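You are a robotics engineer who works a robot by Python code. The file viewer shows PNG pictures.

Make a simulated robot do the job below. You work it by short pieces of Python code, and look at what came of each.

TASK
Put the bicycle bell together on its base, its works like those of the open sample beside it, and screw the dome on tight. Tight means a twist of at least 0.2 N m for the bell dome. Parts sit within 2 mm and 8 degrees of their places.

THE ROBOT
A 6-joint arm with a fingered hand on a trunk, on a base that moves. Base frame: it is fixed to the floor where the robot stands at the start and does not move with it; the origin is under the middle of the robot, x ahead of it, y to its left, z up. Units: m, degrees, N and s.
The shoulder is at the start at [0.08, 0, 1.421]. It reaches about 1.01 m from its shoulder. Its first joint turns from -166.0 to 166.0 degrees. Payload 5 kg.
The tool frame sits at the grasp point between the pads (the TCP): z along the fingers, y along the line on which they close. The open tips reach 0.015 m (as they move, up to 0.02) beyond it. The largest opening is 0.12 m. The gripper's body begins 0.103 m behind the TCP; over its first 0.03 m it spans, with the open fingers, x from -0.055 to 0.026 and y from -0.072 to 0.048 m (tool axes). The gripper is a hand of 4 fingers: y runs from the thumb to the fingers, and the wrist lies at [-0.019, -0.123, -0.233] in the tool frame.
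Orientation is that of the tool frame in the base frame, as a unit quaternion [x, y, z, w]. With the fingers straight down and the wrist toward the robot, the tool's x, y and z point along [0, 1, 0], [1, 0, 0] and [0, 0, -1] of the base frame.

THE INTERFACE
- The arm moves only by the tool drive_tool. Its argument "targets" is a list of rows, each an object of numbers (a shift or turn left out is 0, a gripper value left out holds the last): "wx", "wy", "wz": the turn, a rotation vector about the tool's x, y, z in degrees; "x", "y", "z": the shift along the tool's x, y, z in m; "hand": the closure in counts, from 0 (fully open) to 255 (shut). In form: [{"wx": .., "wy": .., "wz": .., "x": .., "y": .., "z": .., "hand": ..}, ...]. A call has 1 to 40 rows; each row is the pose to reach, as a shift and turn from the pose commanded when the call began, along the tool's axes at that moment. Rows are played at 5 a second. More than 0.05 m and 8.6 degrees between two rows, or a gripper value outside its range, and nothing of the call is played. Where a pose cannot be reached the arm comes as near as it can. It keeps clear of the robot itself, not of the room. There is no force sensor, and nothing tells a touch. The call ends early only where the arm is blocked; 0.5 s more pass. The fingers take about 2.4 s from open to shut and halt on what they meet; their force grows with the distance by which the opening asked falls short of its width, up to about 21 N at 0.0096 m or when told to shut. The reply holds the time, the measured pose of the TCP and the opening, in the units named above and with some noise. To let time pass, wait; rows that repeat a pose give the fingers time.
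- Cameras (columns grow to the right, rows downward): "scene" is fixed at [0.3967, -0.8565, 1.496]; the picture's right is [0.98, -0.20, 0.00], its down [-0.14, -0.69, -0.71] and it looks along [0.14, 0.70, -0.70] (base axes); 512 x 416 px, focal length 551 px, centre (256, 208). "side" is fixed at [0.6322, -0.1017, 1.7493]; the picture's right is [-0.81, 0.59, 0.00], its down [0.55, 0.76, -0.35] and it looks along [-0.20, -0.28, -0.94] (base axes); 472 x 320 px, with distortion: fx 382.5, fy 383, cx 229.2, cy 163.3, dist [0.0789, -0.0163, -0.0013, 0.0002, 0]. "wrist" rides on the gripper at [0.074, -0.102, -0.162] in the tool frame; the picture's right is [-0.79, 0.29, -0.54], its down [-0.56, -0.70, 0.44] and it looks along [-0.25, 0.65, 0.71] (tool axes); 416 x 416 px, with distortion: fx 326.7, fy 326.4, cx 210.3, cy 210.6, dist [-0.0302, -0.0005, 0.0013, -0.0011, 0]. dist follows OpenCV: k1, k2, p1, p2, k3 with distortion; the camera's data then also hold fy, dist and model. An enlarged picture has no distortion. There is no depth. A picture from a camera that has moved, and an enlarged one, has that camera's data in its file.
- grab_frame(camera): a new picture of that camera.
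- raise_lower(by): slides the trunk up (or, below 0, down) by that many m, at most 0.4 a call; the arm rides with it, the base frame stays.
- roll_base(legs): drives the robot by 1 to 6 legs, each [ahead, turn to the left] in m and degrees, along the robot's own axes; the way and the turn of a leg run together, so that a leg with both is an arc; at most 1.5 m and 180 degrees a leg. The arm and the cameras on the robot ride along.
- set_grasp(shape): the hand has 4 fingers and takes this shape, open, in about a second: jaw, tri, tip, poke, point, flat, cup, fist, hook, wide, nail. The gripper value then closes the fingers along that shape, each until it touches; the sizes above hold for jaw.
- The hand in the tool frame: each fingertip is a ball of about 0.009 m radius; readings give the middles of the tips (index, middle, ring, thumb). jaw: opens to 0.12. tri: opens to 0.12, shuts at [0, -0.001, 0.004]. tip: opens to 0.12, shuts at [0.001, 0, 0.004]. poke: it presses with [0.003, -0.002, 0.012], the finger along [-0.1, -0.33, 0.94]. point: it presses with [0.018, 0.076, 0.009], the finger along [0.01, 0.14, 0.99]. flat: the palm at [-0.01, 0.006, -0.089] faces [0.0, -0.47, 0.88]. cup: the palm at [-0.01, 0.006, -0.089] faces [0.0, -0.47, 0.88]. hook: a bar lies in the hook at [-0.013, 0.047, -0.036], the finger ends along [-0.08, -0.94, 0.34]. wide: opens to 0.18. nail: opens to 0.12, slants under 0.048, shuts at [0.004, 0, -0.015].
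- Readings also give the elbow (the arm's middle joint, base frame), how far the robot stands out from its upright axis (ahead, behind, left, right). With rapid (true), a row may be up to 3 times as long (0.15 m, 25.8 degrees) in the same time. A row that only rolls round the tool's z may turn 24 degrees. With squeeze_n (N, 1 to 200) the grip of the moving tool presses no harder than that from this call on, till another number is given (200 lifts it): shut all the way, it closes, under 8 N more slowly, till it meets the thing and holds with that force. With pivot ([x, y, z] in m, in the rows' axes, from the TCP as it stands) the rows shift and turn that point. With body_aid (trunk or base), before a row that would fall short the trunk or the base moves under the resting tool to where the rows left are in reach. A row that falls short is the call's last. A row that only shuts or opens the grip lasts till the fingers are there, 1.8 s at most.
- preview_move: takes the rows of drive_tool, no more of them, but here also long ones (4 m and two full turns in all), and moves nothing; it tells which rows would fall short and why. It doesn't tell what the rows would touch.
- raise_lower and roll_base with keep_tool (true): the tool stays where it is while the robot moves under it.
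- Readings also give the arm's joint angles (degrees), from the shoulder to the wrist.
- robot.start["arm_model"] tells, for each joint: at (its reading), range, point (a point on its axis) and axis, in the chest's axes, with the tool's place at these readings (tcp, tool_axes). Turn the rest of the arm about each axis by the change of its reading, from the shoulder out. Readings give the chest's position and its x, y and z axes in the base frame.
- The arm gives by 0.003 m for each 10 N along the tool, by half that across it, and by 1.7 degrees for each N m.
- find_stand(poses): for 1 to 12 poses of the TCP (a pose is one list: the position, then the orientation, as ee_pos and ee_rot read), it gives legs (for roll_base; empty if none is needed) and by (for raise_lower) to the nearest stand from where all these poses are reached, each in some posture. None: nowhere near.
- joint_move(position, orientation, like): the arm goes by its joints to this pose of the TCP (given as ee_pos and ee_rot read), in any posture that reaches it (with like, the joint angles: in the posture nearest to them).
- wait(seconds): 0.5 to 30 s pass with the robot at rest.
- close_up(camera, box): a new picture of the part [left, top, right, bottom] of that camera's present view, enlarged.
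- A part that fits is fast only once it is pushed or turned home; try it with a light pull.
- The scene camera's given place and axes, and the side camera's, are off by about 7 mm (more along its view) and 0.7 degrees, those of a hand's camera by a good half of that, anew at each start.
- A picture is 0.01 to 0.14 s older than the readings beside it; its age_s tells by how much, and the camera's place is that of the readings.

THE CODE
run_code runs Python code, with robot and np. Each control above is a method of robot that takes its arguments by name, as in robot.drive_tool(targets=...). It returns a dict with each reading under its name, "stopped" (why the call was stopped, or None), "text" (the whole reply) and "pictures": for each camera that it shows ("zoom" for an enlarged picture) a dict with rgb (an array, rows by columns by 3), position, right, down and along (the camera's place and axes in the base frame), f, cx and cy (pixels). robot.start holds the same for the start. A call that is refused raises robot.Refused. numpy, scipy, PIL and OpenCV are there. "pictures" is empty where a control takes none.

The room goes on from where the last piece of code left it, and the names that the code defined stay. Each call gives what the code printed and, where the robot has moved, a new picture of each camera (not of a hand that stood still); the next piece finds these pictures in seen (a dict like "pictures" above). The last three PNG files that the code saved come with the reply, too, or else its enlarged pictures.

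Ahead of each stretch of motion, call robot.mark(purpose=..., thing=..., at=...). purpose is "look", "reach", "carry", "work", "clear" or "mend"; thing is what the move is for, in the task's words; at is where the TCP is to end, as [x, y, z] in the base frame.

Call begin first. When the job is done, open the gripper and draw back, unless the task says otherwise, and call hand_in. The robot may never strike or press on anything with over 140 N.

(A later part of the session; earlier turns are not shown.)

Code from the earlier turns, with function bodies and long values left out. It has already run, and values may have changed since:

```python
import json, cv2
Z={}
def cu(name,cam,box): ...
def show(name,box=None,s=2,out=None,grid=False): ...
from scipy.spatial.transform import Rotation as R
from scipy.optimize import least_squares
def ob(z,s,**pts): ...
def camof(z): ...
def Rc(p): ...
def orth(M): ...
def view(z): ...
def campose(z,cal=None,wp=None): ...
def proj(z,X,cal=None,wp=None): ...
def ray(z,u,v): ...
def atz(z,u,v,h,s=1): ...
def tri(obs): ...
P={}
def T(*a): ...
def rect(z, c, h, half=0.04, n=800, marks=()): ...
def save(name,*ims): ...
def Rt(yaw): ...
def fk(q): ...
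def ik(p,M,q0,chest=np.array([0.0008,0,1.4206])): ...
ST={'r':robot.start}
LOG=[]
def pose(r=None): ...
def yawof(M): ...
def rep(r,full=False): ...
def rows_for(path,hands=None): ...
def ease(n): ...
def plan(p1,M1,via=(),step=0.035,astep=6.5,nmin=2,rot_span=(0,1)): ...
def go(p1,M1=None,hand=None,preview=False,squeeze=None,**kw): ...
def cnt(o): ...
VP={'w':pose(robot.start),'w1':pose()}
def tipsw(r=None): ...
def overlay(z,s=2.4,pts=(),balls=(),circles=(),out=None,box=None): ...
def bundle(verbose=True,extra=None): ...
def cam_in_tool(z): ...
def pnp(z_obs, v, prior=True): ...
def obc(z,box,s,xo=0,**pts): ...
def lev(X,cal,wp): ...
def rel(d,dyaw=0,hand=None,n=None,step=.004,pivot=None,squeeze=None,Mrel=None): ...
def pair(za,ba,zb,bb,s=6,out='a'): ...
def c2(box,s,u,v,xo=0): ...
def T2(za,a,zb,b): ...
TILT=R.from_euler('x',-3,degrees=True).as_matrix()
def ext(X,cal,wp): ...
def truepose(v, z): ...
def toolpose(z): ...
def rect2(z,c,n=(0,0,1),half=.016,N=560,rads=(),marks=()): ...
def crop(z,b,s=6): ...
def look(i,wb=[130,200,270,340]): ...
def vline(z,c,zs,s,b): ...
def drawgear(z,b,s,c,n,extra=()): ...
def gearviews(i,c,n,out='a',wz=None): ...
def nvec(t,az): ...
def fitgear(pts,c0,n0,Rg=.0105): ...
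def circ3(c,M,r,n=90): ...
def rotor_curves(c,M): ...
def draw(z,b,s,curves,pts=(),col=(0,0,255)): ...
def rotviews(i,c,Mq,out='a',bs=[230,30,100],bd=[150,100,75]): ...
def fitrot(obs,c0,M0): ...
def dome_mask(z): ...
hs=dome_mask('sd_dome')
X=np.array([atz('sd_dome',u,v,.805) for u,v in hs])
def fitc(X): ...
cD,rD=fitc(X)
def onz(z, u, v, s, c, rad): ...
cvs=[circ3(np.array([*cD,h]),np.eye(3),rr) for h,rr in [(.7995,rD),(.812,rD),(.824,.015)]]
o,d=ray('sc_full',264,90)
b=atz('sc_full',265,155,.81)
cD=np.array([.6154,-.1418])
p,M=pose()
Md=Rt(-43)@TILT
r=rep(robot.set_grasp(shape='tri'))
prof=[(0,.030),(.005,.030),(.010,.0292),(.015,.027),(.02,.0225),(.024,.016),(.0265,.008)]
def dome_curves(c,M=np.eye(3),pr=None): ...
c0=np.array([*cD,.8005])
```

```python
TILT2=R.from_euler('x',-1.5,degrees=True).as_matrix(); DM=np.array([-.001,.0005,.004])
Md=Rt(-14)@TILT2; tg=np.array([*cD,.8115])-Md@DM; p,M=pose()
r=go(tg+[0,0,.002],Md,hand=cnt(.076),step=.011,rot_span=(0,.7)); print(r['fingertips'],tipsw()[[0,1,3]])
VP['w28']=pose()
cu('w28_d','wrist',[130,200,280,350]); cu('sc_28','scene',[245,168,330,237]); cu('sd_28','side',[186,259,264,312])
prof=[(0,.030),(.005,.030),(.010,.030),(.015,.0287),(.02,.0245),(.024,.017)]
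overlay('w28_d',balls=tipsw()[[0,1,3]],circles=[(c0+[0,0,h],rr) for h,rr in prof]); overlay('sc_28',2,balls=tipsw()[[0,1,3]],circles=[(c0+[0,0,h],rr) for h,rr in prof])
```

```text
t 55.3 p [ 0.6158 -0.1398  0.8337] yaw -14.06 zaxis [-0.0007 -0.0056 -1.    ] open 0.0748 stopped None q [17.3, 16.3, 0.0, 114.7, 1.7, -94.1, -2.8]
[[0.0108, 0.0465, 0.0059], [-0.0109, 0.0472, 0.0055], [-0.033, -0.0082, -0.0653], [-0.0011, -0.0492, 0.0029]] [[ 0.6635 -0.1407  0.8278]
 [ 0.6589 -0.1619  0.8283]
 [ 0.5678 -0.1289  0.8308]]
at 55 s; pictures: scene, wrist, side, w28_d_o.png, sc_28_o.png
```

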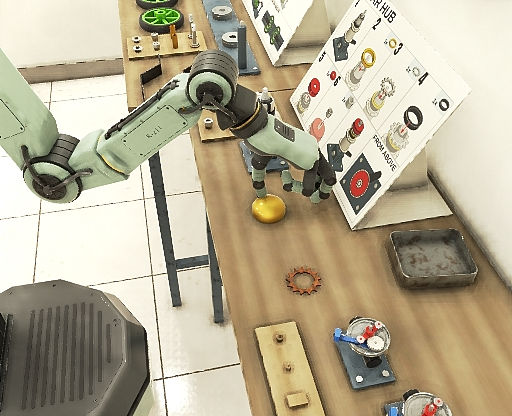

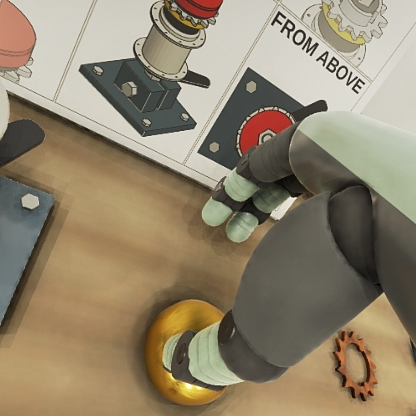

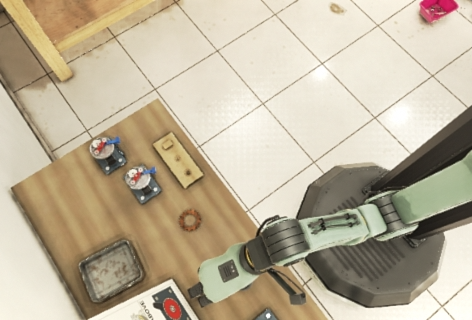

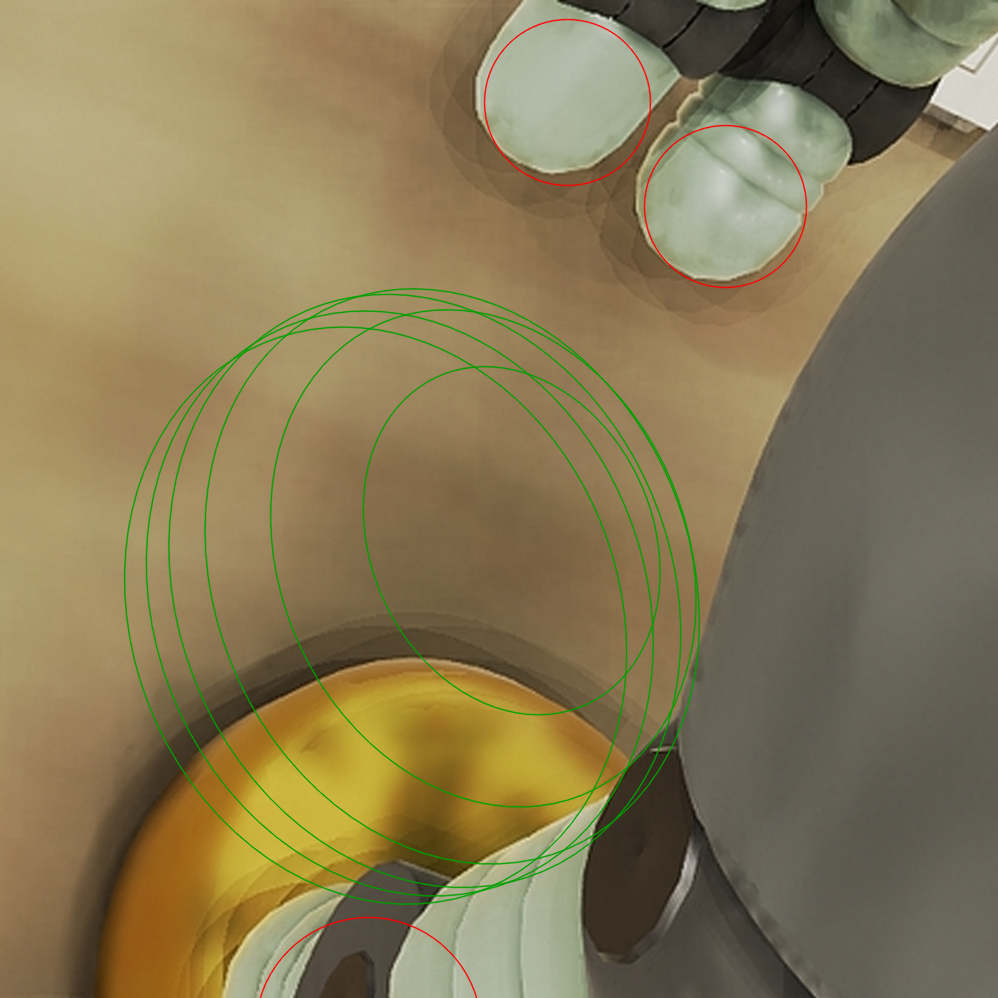

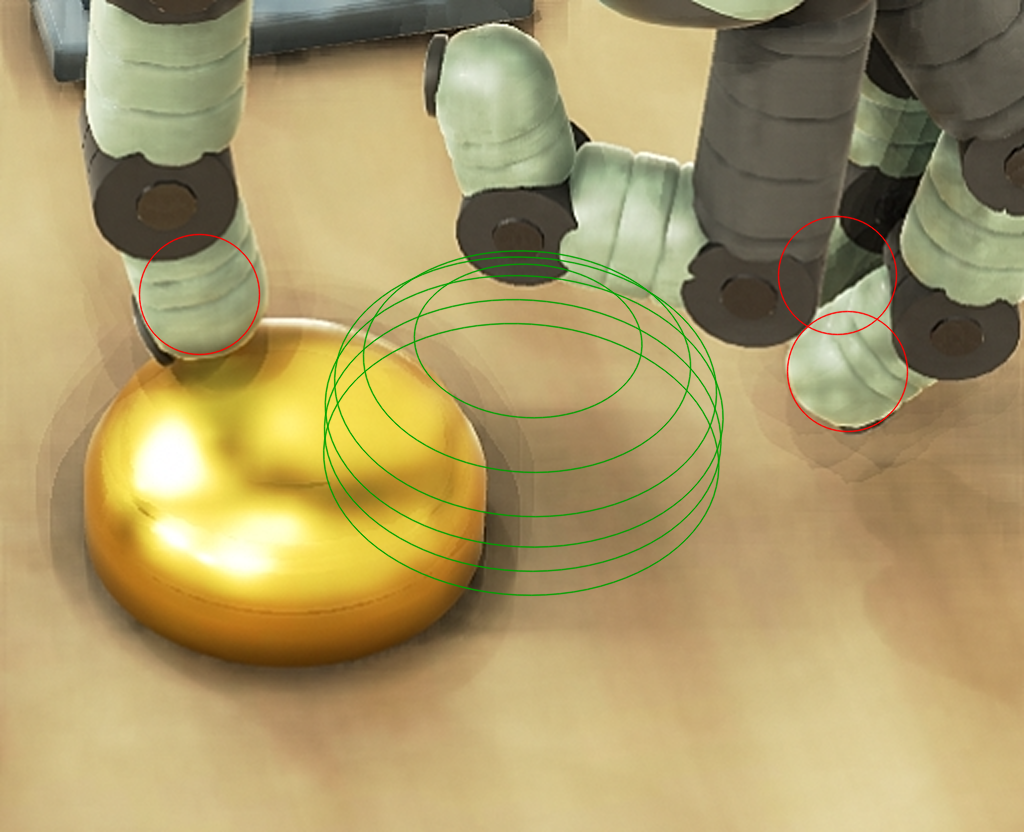

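```python
print(ST['r']['text']); print(LOG[-2]['text']); print(tg)
cu('sc_28b','scene',[200,60,370,230]); show('sc_28b',s=2)
cu('sd_28b','side',[180,230,320,320]); show('sd_28b',s=2)
```

```text
clock: 55.3
ee_pos: [0.6158, -0.1398, 0.8337]
ee_rot: [0.788, 0.615, -0.002, 0.002]
opening: 0.0748
shape: tri
fingertips: [[0.0108, 0.0465, 0.0059], [-0.0109, 0.0472, 0.0055], [-0.033, -0.0082, -0.0653], [-0.0011, -0.0492, 0.0029]]
joint angles: [17.3, 16.3, 0.0, 114.7, 1.7, -94.1, -2.8]
elbow: [0.2237, -0.0452, 0.8715]
joints allow a turn about the tool's z of: [80.0, -80.0]
trunk travel left (down, up): [-0.53, 0.31]
robot x, y, heading: [0.0027, -0.0022, 0.1]
stands out: [0.697, 0.296, 0.338, 0.338]
chest position: [-0.0019, 0.0014, 1.2529]
chest axes: [[1.0, 0.0003, 0.0021], [-0.0003, 1.0, -0.0008], [-0.0021, 0.0008, 1.0]]
clock: 53.3
ee_pos: [0.613, -0.144, 0.8862]
ee_rot: [0.915, 0.402, 0.009, 0.023]
opening: 0.1138
shape: tri
fingertips: [[0.0106, 0.0659, 0.0051], [-0.0111, 0.0603, 0.0042], [-0.0332, -0.008, -0.0651], [0.0006, -0.0688, 0.0032]]
joint angles: [9.2, 19.7, 0.0, 119.3, -21.3, -103.3, 21.7]
elbow: [0.2517, -0.0285, 0.8823]
trunk travel left (down, up): [-0.53, 0.31]
robot x, y, heading: [0.0027, -0.0022, 0.1]
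stands out: [0.682, 0.296, 0.338, 0.338]
chest position: [0.0001, 0.0003, 1.2518]
chest axes: [[1.0, 0.0, 0.0], [0.0, 1.0, 0.0], [0.0, 0.0, 1.0]]
[ 0.6151 -0.1407  0.8155]
at 55 s; pictures: sc_28b_v.png, sd_28b_v.png
```

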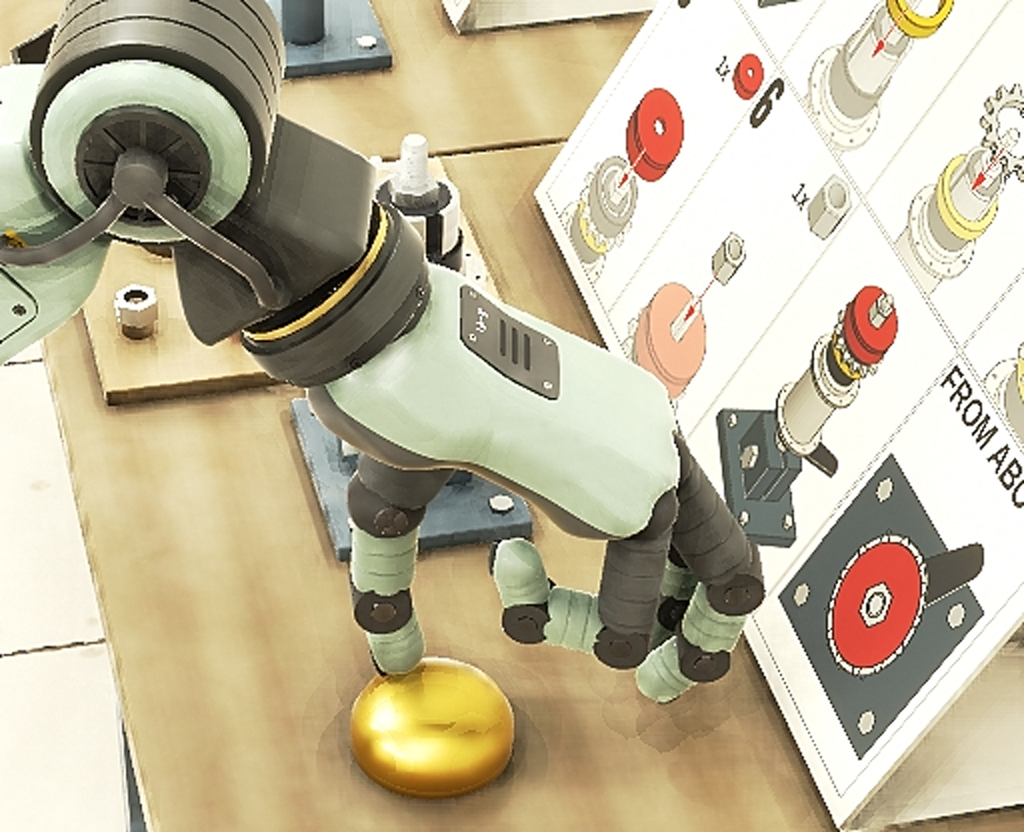

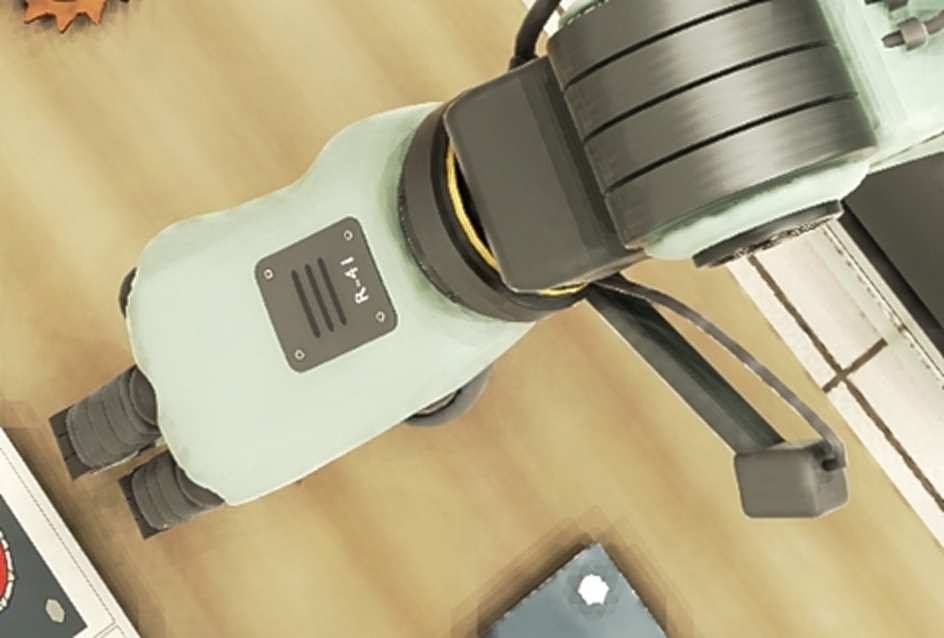

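```python
def dome_from_scene(z,ul,ur,vb,s,vm,zb=.8005):
    # centre from the left/right tangents and the lowest point of the rim
    B=atz(z,(ul+ur)/2,vb,zb,s); o,_=campose(z); dh=(B-o)[:2]; dh/=np.linalg.norm(dh)
    m=(atz(z,ul,vm,zb+.005,s)+atz(z,ur,vm,zb+.005,s))/2; nrm=np.array([-dh[1],dh[0]])
    c=B[:2]+dh*.03; return c+nrm*((m[:2]-c)@nrm)
print(dome_from_scene('sc_dome',323,722,593,2,430),cD)
cD2=dome_from_scene('sc_28',84,487,667,2,500); print(cD2)
robot.mark(purpose='mend',thing='bell dome',at=[float(cD2[0]),float(cD2[1]),.8155])
d=cD2-cD; rows=[]
for f,dz in [(0,.010),(0,.022),(.08,.032),(.4,.037),(.75,.037),(.95,.035),(1,.033)]:
    v=Md.T@np.array([d[0]*f,d[1]*f,dz]); rows.append(dict(x=float(v[0]),y=float(v[1]),z=float(v[2])))
r=rep(robot.drive_tool(targets=rows,squeeze_n=12)); print(r['fingertips'],r['chest position'],tipsw()[[0,1,3]])
VP['w29']=pose(); c0=np.array([*cD2,.8005])
cu('w29_d','wrist',[110,200,270,360]); cu('sc_29','scene',[225,168,310,237])
overlay('w29_d',balls=tipsw()[[0,1,3]],circles=[(c0+[0,0,h],rr) for h,rr in prof]); overlay('sc_29',2,balls=tipsw()[[0,1,3]],circles=[(c0+[0,0,h],rr) for h,rr in prof])
```

```text
[ 0.6155 -0.1413] [ 0.6154 -0.1418]
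[ 0.5769 -0.1493]
t 57.0 p [ 0.5768 -0.1483  0.8513] yaw -13.90 zaxis [ 0.0262 -0.0075 -0.9996] open 0.0736 stopped None q [20.4, 12.7, 0.0, 123.3, 4.0, -97.6, -4.6]
[[0.0108, 0.0465, 0.0059], [-0.0109, 0.0472, 0.0055], [-0.033, -0.0082, -0.0653], [-0.0005, -0.0481, 0.004]] [-0.0006, -0.0003, 1.2519] [[ 0.6247 -0.149   0.8467]
 [ 0.6201 -0.1703  0.8471]
 [ 0.5301 -0.1373  0.846 ]]
at 57 s; pictures: scene, wrist, side, w29_d_o.png, sc_29_o.png
```

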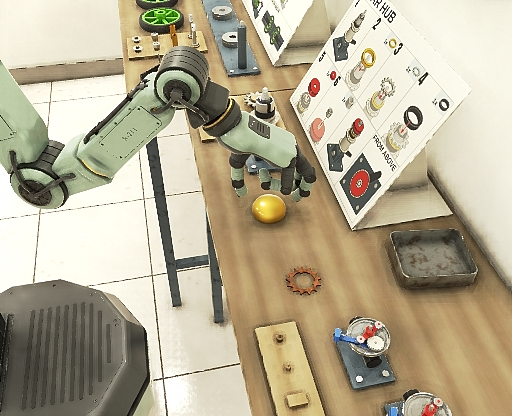

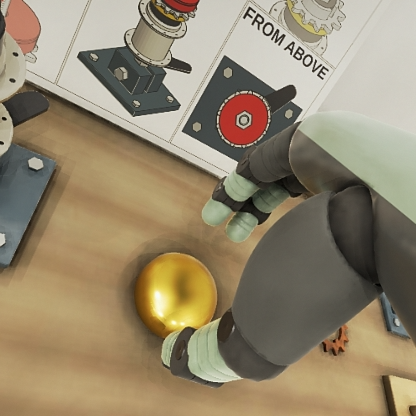

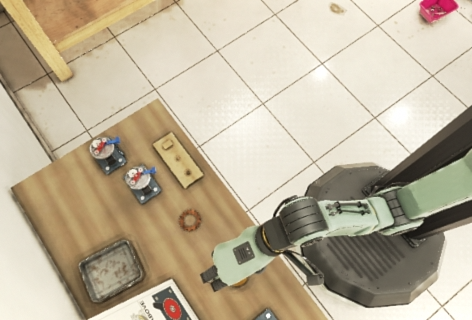

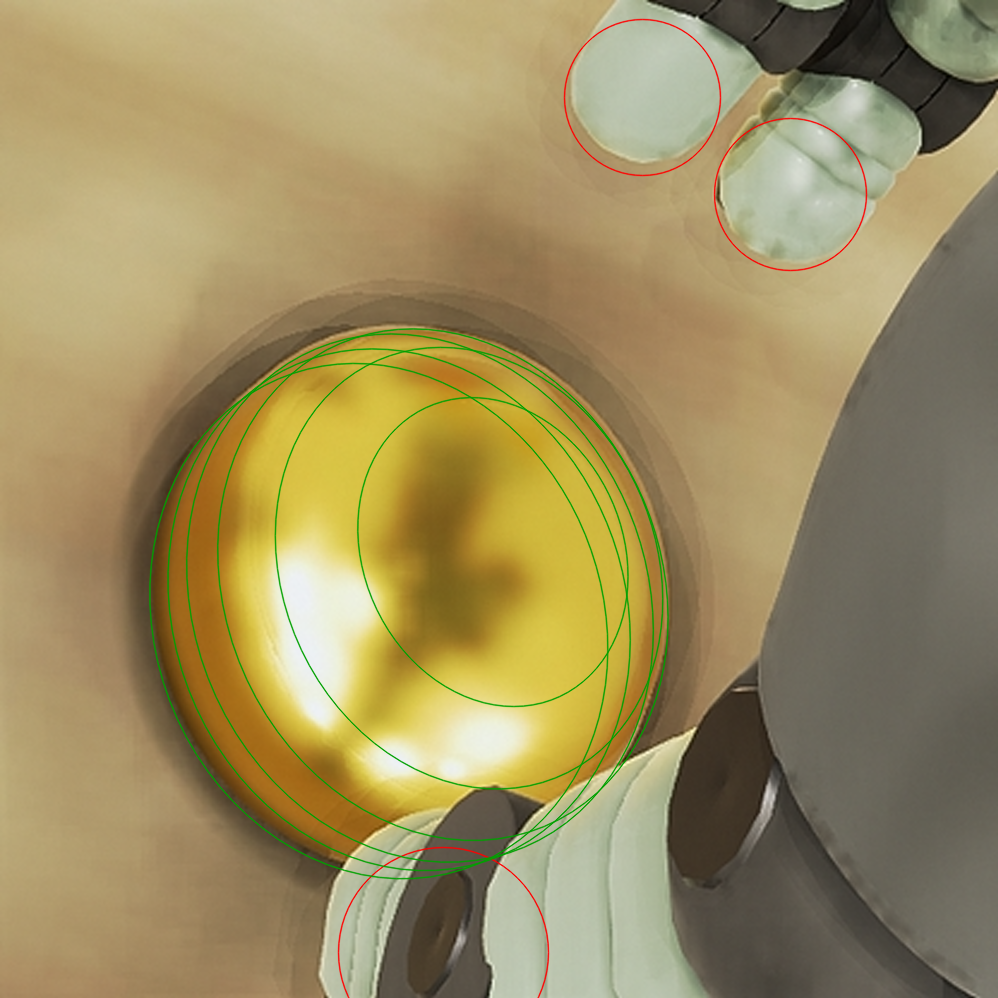

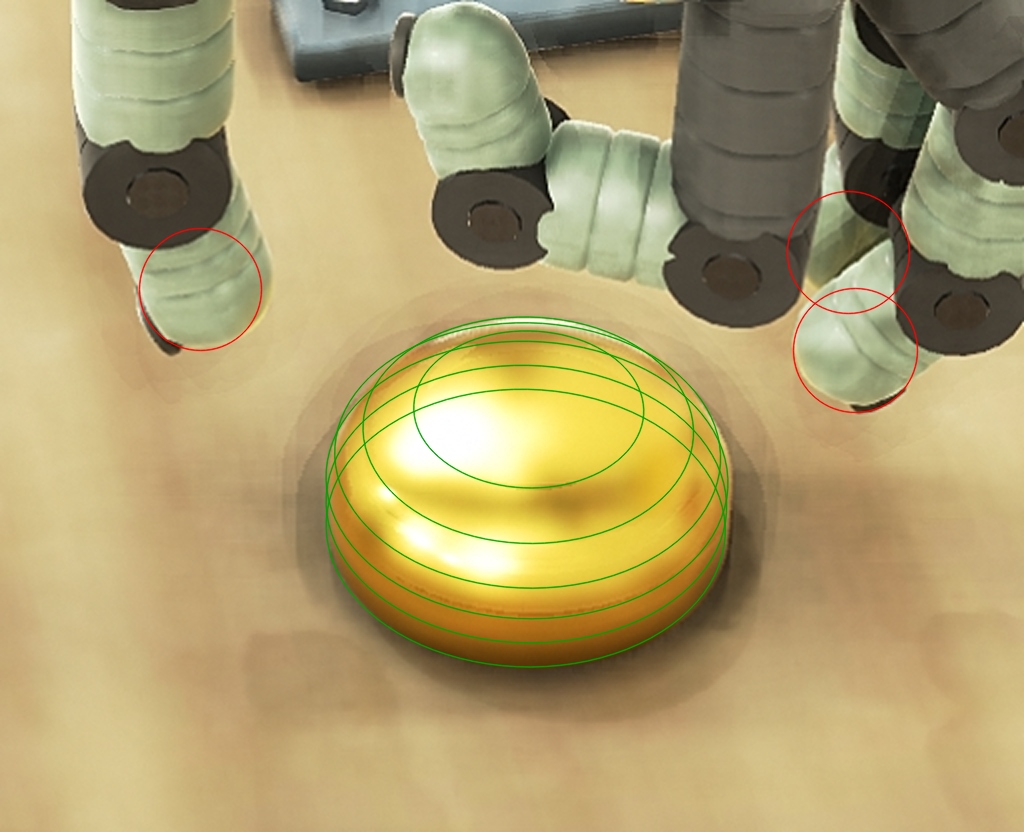

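```python
robot.mark(purpose='reach',thing='bell dome',at=[float(cD2[0]),float(cD2[1]),.8155])
r=rel([.0003,0,-.022],step=.006); print(r['chest position'],tipsw()[[0,1,3]])
cu('sc_30','scene',[225,168,310,237]); overlay('sc_30',2,balls=tipsw()[[0,1,3]],circles=[(c0+[0,0,h],rr) for h,rr in prof])
```

```text
t 58.2 p [ 0.5775 -0.1508  0.8289] yaw -13.97 zaxis [ 0.0233 -0.0071 -0.9997] open 0.0736 stopped None q [20.5, 10.8, 0.0, 121.4, 4.0, -93.9, -5.0]
[-0.0005, -0.0003, 1.2519] [[ 0.6254 -0.1516  0.8241]
 [ 0.6208 -0.1728  0.8246]
 [ 0.5308 -0.1397  0.8237]]
at 58 s; pictures: scene, wrist, side, sc_30_o.png
```

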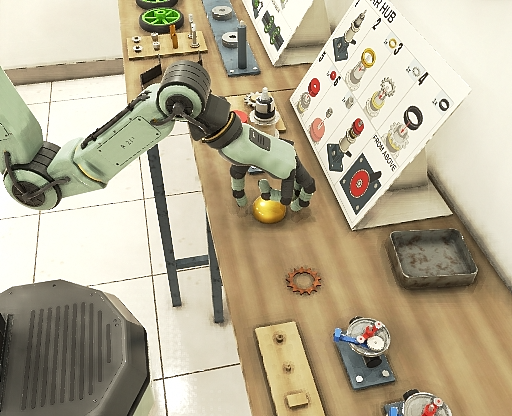

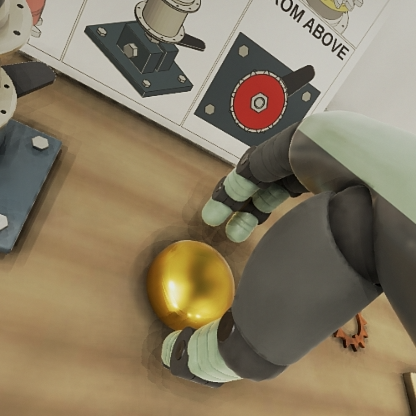

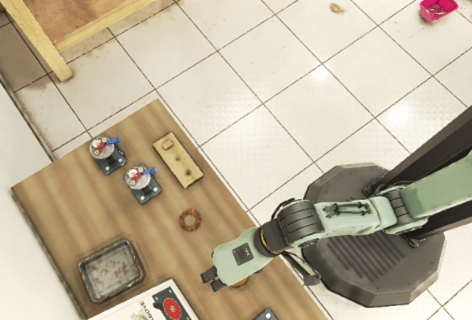

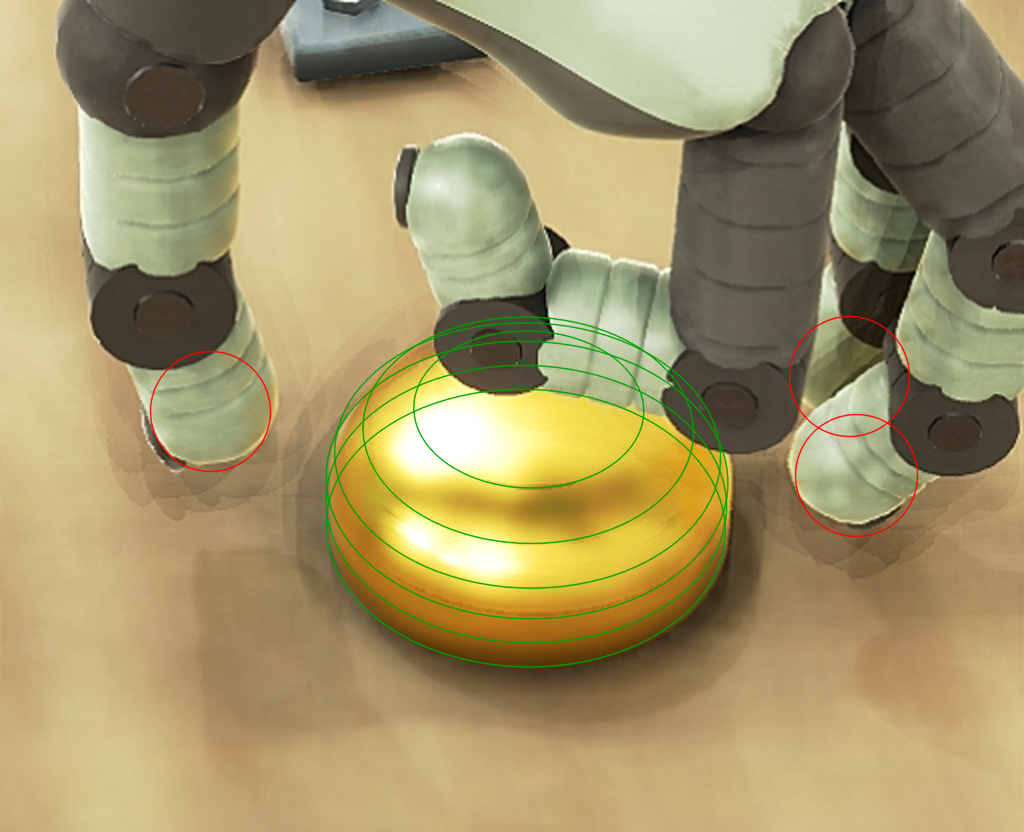

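```python
r=rel([0,0,-.0125],step=.005); print(r['chest position'],tipsw()[[0,1,3]])
cu('sc_31','scene',[225,168,310,237]); overlay('sc_31',2,balls=tipsw()[[0,1,3]],circles=[(c0+[0,0,h],rr) for h,rr in prof])
if abs(pose()[0][2]-.8165)<.0025:
    r=rep(robot.drive_tool(targets=[dict(hand=cnt(.064)),dict(hand=255)],squeeze_n=12)); print(r['fingertips'],tipsw()[[0,1,3]])
    VP['w32']=pose()
    cu('w32_d','wrist',[120,190,280,350]); cu('sc_32','scene',[225,168,310,237])
    overlay('w32_d',balls=tipsw()[[0,1,3]],circles=[(c0+[0,0,h],rr) for h,rr in prof]); overlay('sc_32',2,balls=tipsw()[[0,1,3]],circles=[(c0+[0,0,h],rr) for h,rr in prof])
```

```text
t 59.1 p [ 0.5761 -0.1487  0.816 ] yaw -13.97 zaxis [ 0.0246 -0.0087 -0.9997] open 0.0736 stopped None q [20.4, 9.6, 0.0, 120.4, 4.0, -91.7, -5.1]
[-0.0006, -0.0003, 1.2519] [[ 0.624  -0.1495  0.8113]
 [ 0.6194 -0.1707  0.8118]
 [ 0.5294 -0.1376  0.8108]]
t 61.0 p [ 0.5761 -0.1487  0.8162] yaw -13.97 zaxis [ 0.0246 -0.0087 -0.9997] open 0.053 stopped None q [20.5, 9.6, 0.0, 120.5, 4.0, -91.8, -5.1]
[[0.0113, 0.0357, 0.0052], [-0.0106, 0.0364, 0.005], [-0.0333, -0.008, -0.0712], [-0.0005, -0.0356, 0.0045]] [[ 0.6136 -0.1464  0.8119]
 [ 0.609  -0.1678  0.8122]
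 [ 0.5416 -0.1406  0.8108]]
at 61 s; pictures: scene, wrist, side, sc_31_o.png, w32_d_o.png, sc_32_o.png
```

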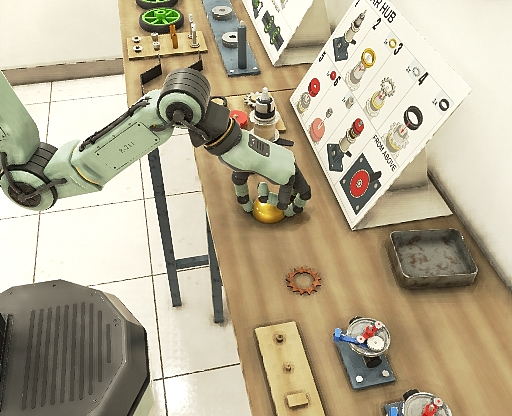

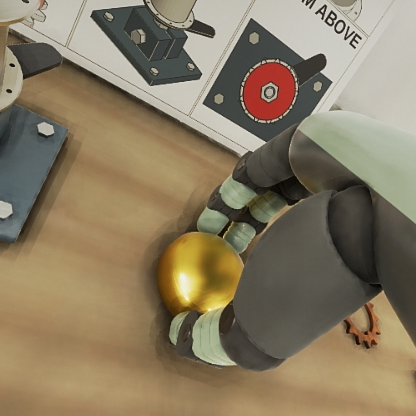

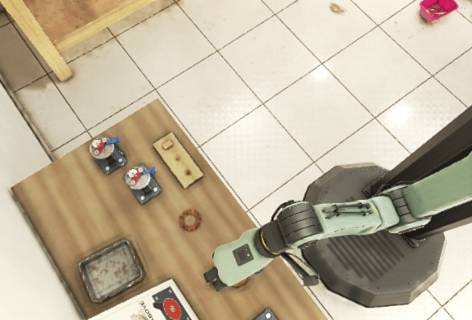

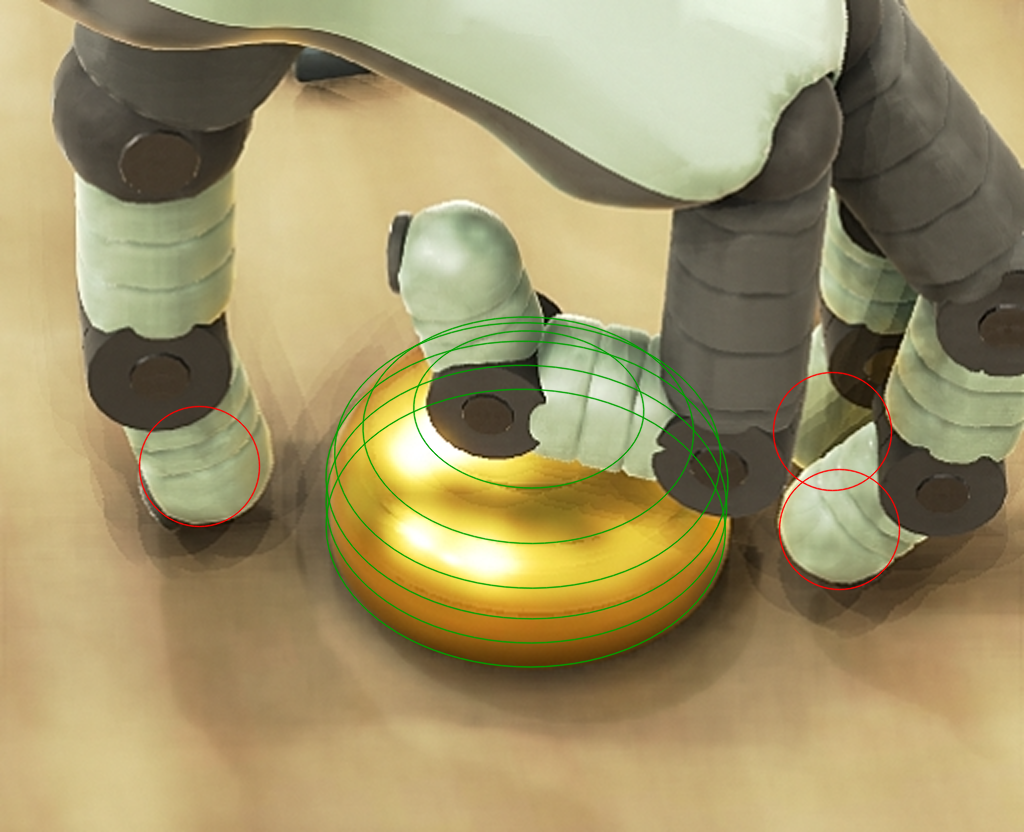

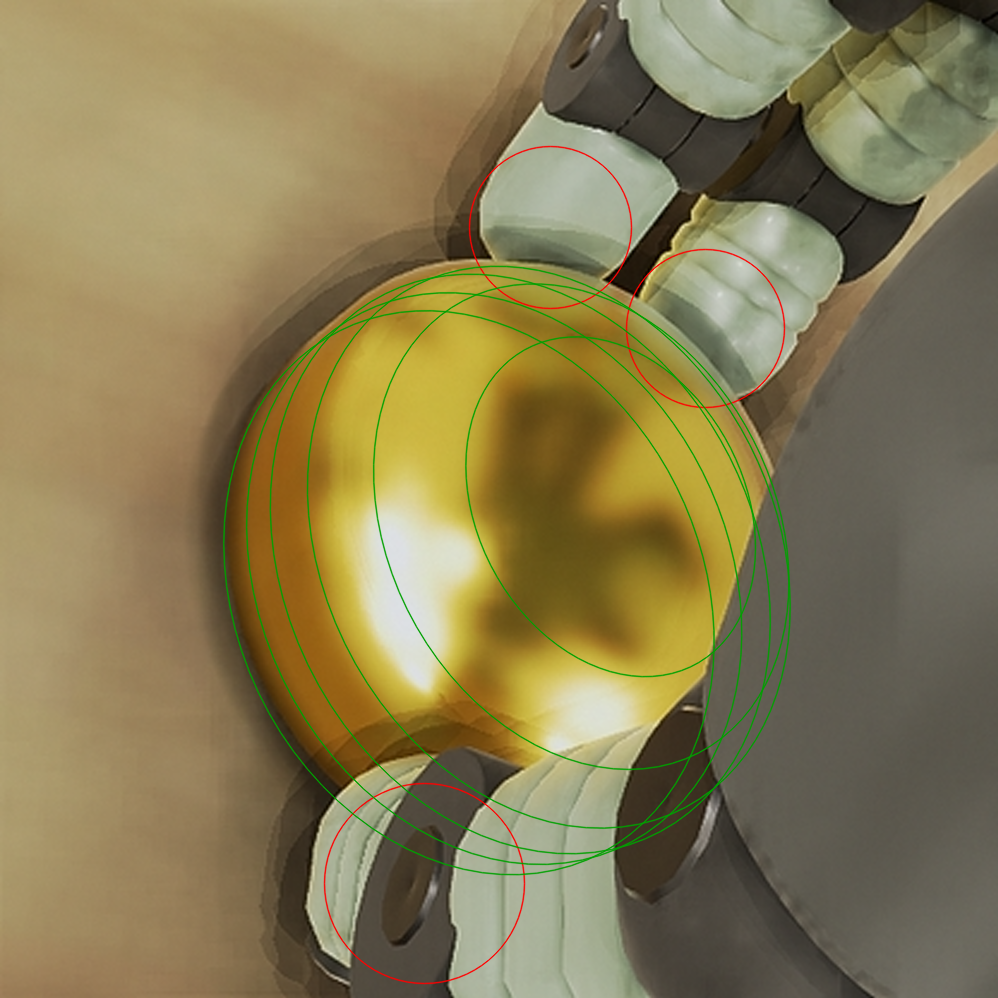

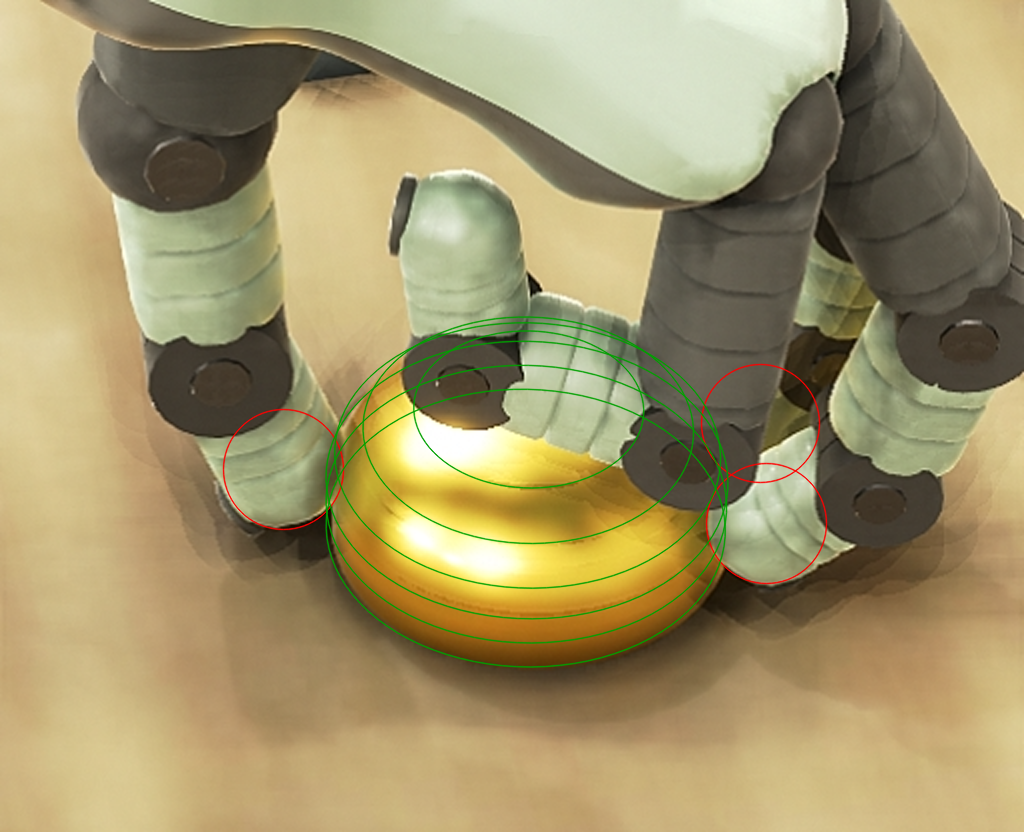

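```python
p,M0=pose(); dT=M0.T@(np.array([.5772,-.1493,.8005])-p); print(dT)
M1=R.from_euler('z',-28,degrees=True).as_matrix()@M0
tgt=np.array([*P['Pt'][:2],.879])-M1@dT; print(tgt)
robot.mark(purpose='carry',thing='bell dome',at=[float(tgt[0]),float(tgt[1]),.880])
r=go(tgt,M1,via=[p+[0,-.01,.075],tgt+[-.004,.02,.04]],step=.026,rot_span=(.2,.9)); print(r['fingertips'])
def look2(i):
    VP[f'w{i}']=pose()
    cu(f'w{i}_g','wrist',[120,190,280,350]); cu(f'w{i}_b','wrist',[60,235,220,395]); cu(f'sc_{i}','scene',[322,285,412,385]); cu(f'sd_{i}','side',[100,150,178,203])
look2(33); a,M=toolpose('w33_g'); c=a+M@dT; print(c,c-P['Pt'])
cir=[(c+[0,0,h],rr) for h,rr in prof]
overlay('w33_b',pts=[P['b1'],P['b4']],circles=cir); overlay('sc_33',circles=cir); overlay('sd_33',circles=cir)
```

```text
[-0.0003  0.0008  0.0157]
[ 0.6421 -0.4667  0.8947]
t 64.5 p [ 0.6406 -0.4679  0.896 ] yaw -41.95 zaxis [ 0.0163 -0.0168 -0.9997] open 0.0519 stopped None q [41.2, 41.2, 0.0, 82.3, -0.6, -85.2, 0.5]
[[0.0114, 0.035, 0.0049], [-0.0106, 0.0364, 0.005], [-0.0336, -0.0051, -0.0781], [-0.0011, -0.0366, 0.0036]]
[ 0.6415 -0.4677  0.8808] [-0.0013  0.0001  0.0014]
at 64 s; pictures: scene, wrist, side, w33_b_o.png, sc_33_o.png, sd_33_o.png
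```

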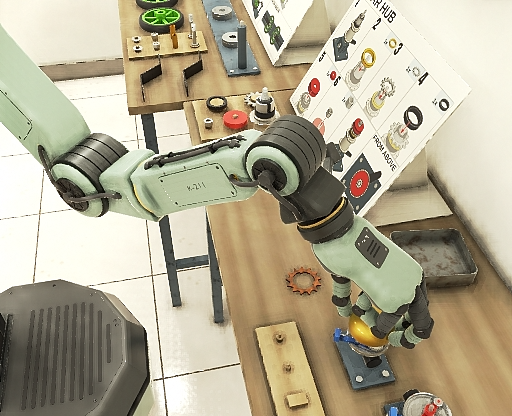

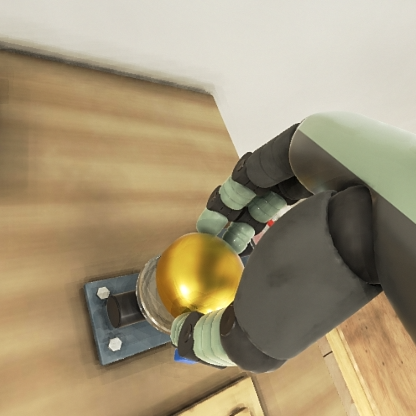

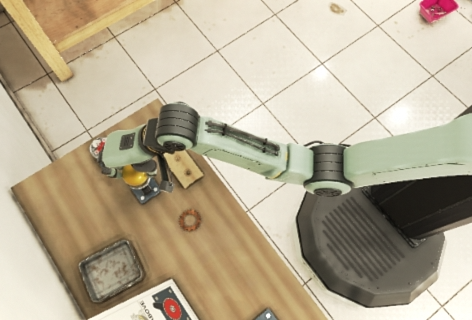

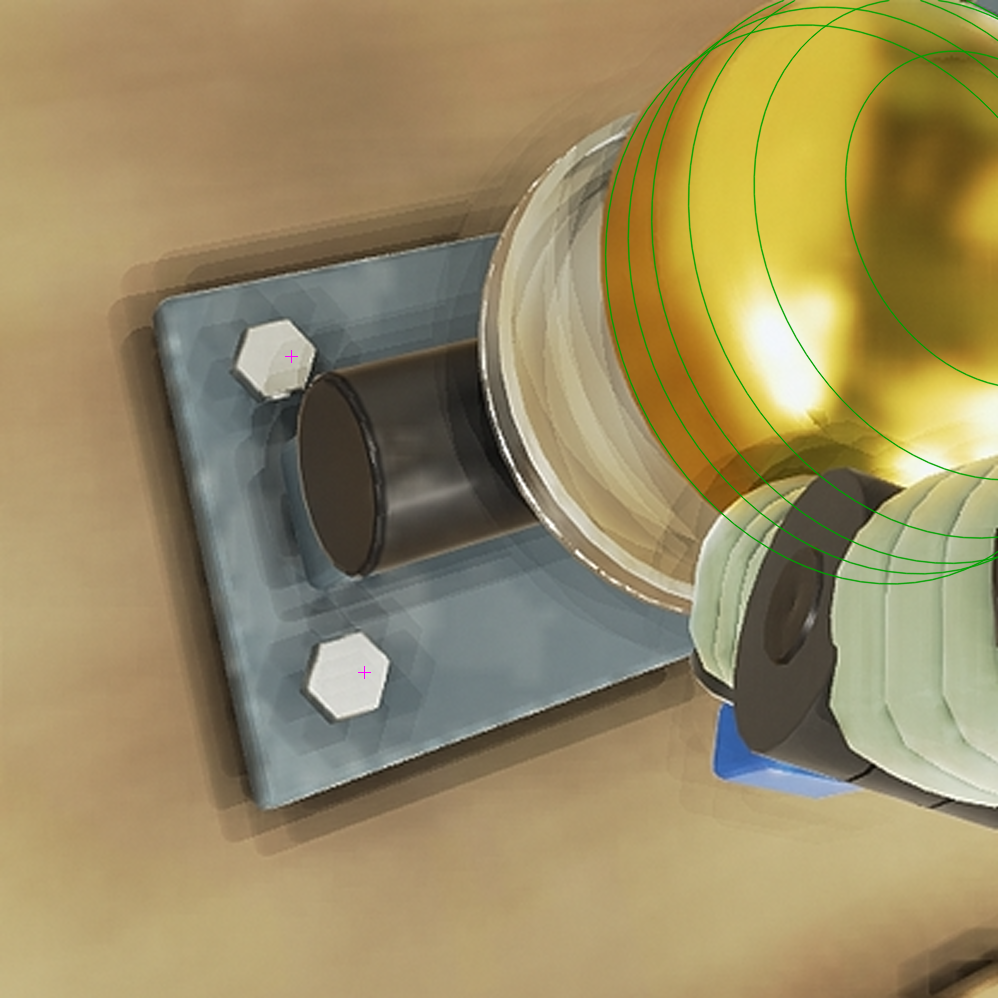

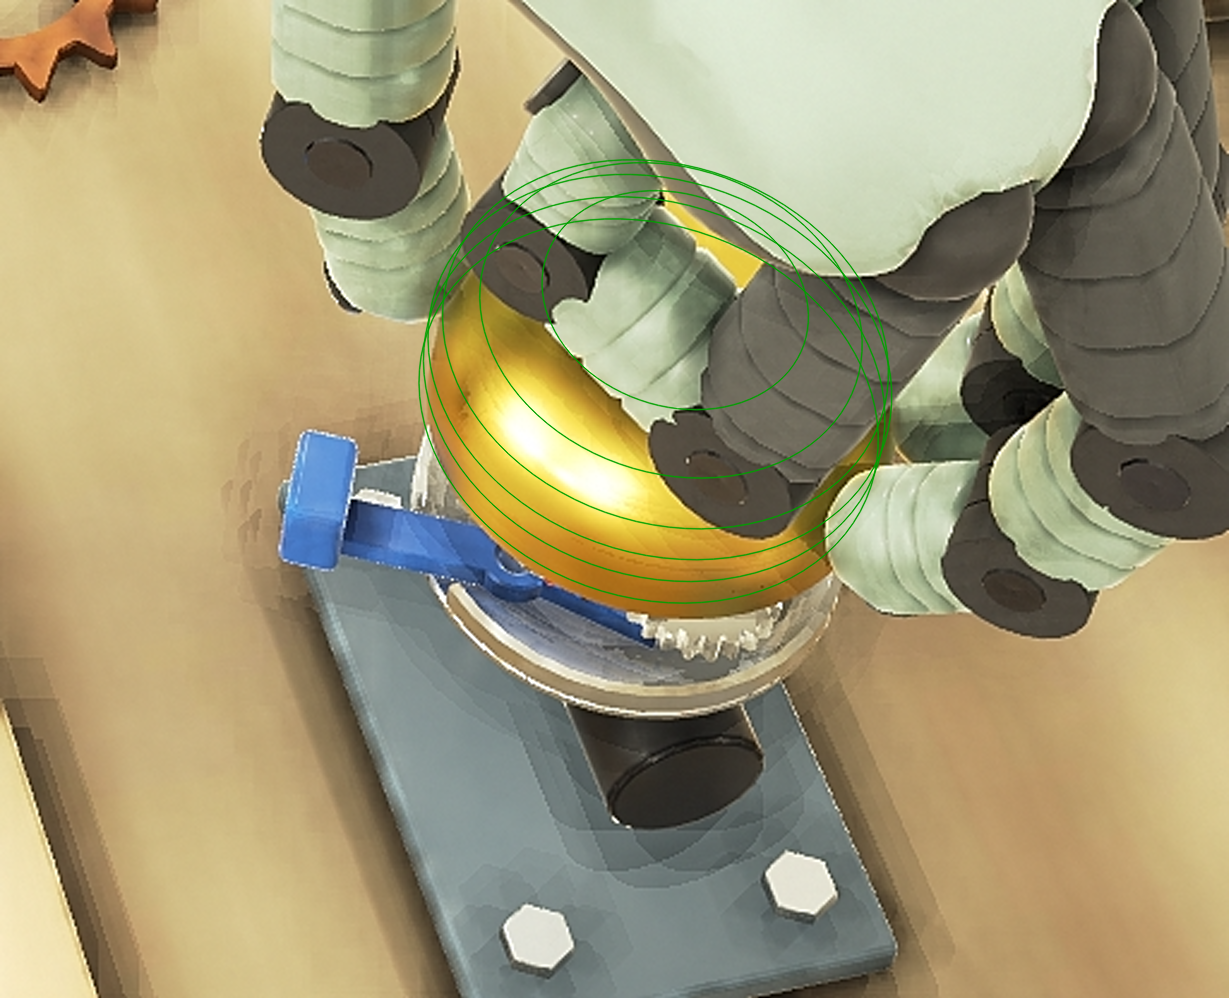

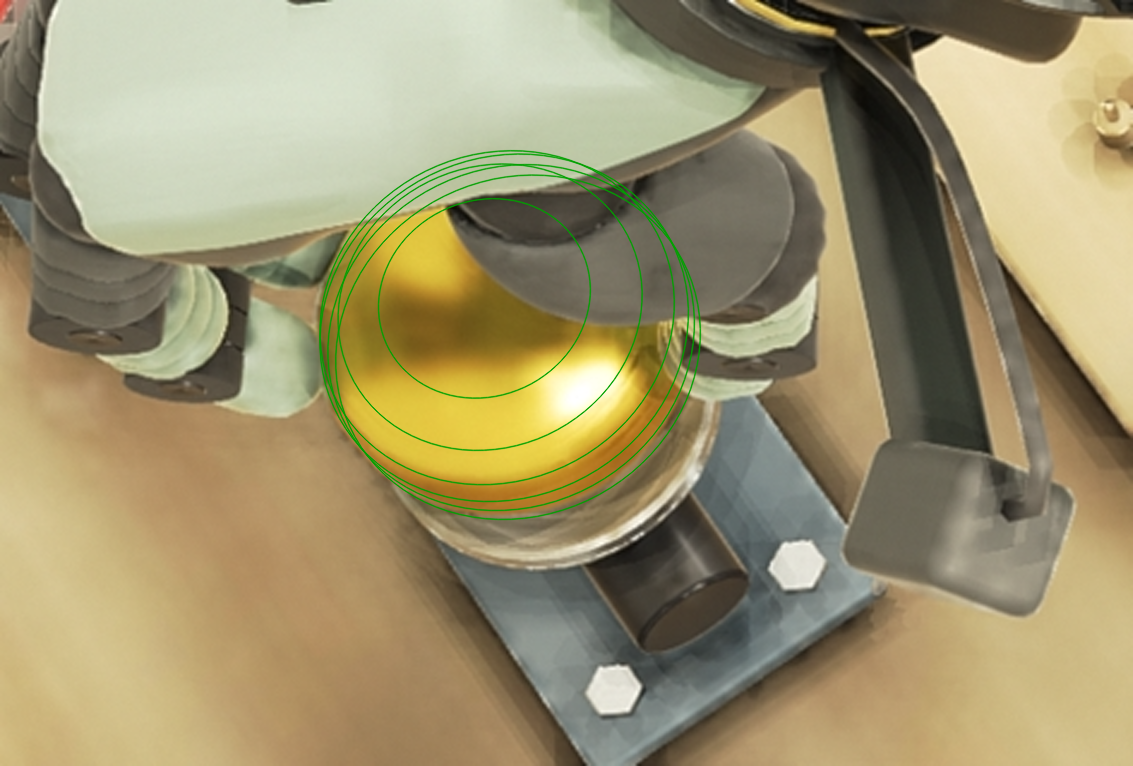

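```python
from scipy.ndimage import map_coordinates, gaussian_filter
from scipy.spatial import ConvexHull
DP=np.array([.030,.010,.017,2.0])  # radius, wall height, cap height, exponent
def dprof(dp):
    t=np.linspace(0,np.pi/2*.95,16); e=2/dp[3]
    return np.r_[[[0,dp[0]]],np.c_[dp[1]+dp[2]*np.sin(t)**e,dp[0]*np.cos(t)**e]]
def basis(n):
    n=np.array(n,float)/np.linalg.norm(n); ex=np.cross([0,1,0],n); ex/=np.linalg.norm(ex); return np.array([ex,np.cross(n,ex),n]).T
def dpts(c,n,dp):
    M=basis(n); a=np.linspace(0,2*np.pi,180,endpoint=False); pr=dprof(dp)
    L=np.stack([pr[:,1,None]*np.cos(a),pr[:,1,None]*np.sin(a),pr[:,0,None]+0*a],-1).reshape(-1,3); return c+L@M.T
def sdist(z,c,n,dp,E):
    U=proj(z,dpts(c,n,dp)); eq=ConvexHull(U).equations; return (E@eq[:,:2].T+eq[:,2]).max(1)
def edges(z,c,n,dp=None,ranges=((0,360),),w=8):
    dp=DP if dp is None else dp
    im=Z[z]['rgb'].astype(float); F=gaussian_filter((im[...,0]-im[...,2])/(im[...,0]+im[...,2]+10),.6)
    U=proj(z,dpts(c,n,dp)); eq=ConvexHull(U).equations; m=U[ConvexHull(U).vertices].mean(0); E=[]
    for lo,hi in ranges:
        for an in np.arange(lo,hi,3):
            d=np.array([np.cos(np.radians(an)),np.sin(np.radians(an))]); den=eq[:,:2]@d; t=(-(eq[:,:2]@m+eq[:,2])[den>1e-6]/den[den>1e-6]).min()
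            ts=t+np.arange(-w,w+.01,.2); q=m+ts[:,None]*d
            if q.min()<2 or q[:,0].max()>im.shape[1]-2 or q[:,1].max()>im.shape[0]-2: continue
            v=map_coordinates(F,[q[:,1]-.5,q[:,0]-.5],order=1); g=v[:-10]-v[10:]; k=g.argmax()
            if g[k]>.08 and v[k]>.3: E.append(m+ts[k+5]*d)
    return np.array(E)
def showfit(items,c,n,dp=None,out='a',H=640):
    ims=[]
    for z,E in items:
        U=proj(z,dpts(c,n,DP if dp is None else dp)); hv=U[ConvexHull(U).vertices]; m=hv.mean(0); hw=int(np.abs(hv-m).max()+25)
        s=H/(2*hw); A=np.array([[s,0,-(m[0]-hw)*s+.5*s-.5],[0,s,-(m[1]-hw)*s+.5*s-.5]]); im=cv2.warpAffine(Z[z]['rgb'],A,(H,H),flags=cv2.INTER_CUBIC)
        tr=lambda X:((X-(m-hw))*s-.5)
        cv2.polylines(im,[(tr(hv)*16).round().astype(np.int32)],True,(0,0,255),1,cv2.LINE_AA,4)
        for e in E: cv2.circle(im,tuple(tr(e).round().astype(int).tolist()),2,(255,0,0),-1)
        ims.append(im)
    save(out,*ims)
up=np.array([0,0,1.]); cA=np.array([*cD,.8005])
EA=[(z,edges(z,cA,up,w=5)) for z in ['w27_d','sc_dome','sd_dome']]
def f(x):
    return np.concatenate([sdist(z,cA+x[:3],up,x[3:7],E+(x[7:9] if z[0]=='w' else 0)) for z,E in EA]+[x[7:9]/3,[(x[4]-.01)/.003,(x[5]-.017)/.003]])
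s=least_squares(f,np.r_[0,0,0,DP,0,0],x_scale=[1e-3]*6+[.1,1,1],loss='soft_l1',f_scale=.5); print(s.x,np.median(np.abs(s.fun)))
DP=s.x[3:7].copy(); showfit(EA,cA+s.x[:3],up,out='b'); print(dprof(DP)*1000)
pnp([('w33_b',P['b4'],np.array([276,358])/2.4),('w33_b',P['b1'],np.array([349,674])/2.4)],'w33')
a,M=toolpose('w33_g'); c=a+M@dT; print(c)
E3=[(z,edges(z,c,up)) for z in ['w33_g','sc_33','sd_33']]; showfit(E3,c,up)
```

```text
[ 0.0002  0.0009 -0.0004  0.0301  0.0027  0.0186  3.3366 -4.9386  2.4184] 0.6162505057578755
[[ 0.     30.1164]
 [ 2.7469 30.1164]
 [ 7.3971 30.027 ]
 [ 9.7716 29.7588]
 [11.6599 29.3111]
 [13.2637 28.6829]
 [14.6608 27.8724]
 [15.8899 26.8769]
 [16.9728 25.6923]
 [17.9225 24.3123]
 [18.7474 22.7274]
 [19.4527 20.9229]
 [20.0422 18.8751]
 [20.518  16.5445]
 [20.8817 13.8593]
 [21.1344 10.6696]
 [21.2765  6.5499]]
w33 [-0.23 -0.86  0.43] [-0.15  0.02 -0.05] [ 0.3 -0.3 -0.   0.3]
[ 0.6411 -0.469   0.8816]
at 64 s; pictures: b.png, a.png
```

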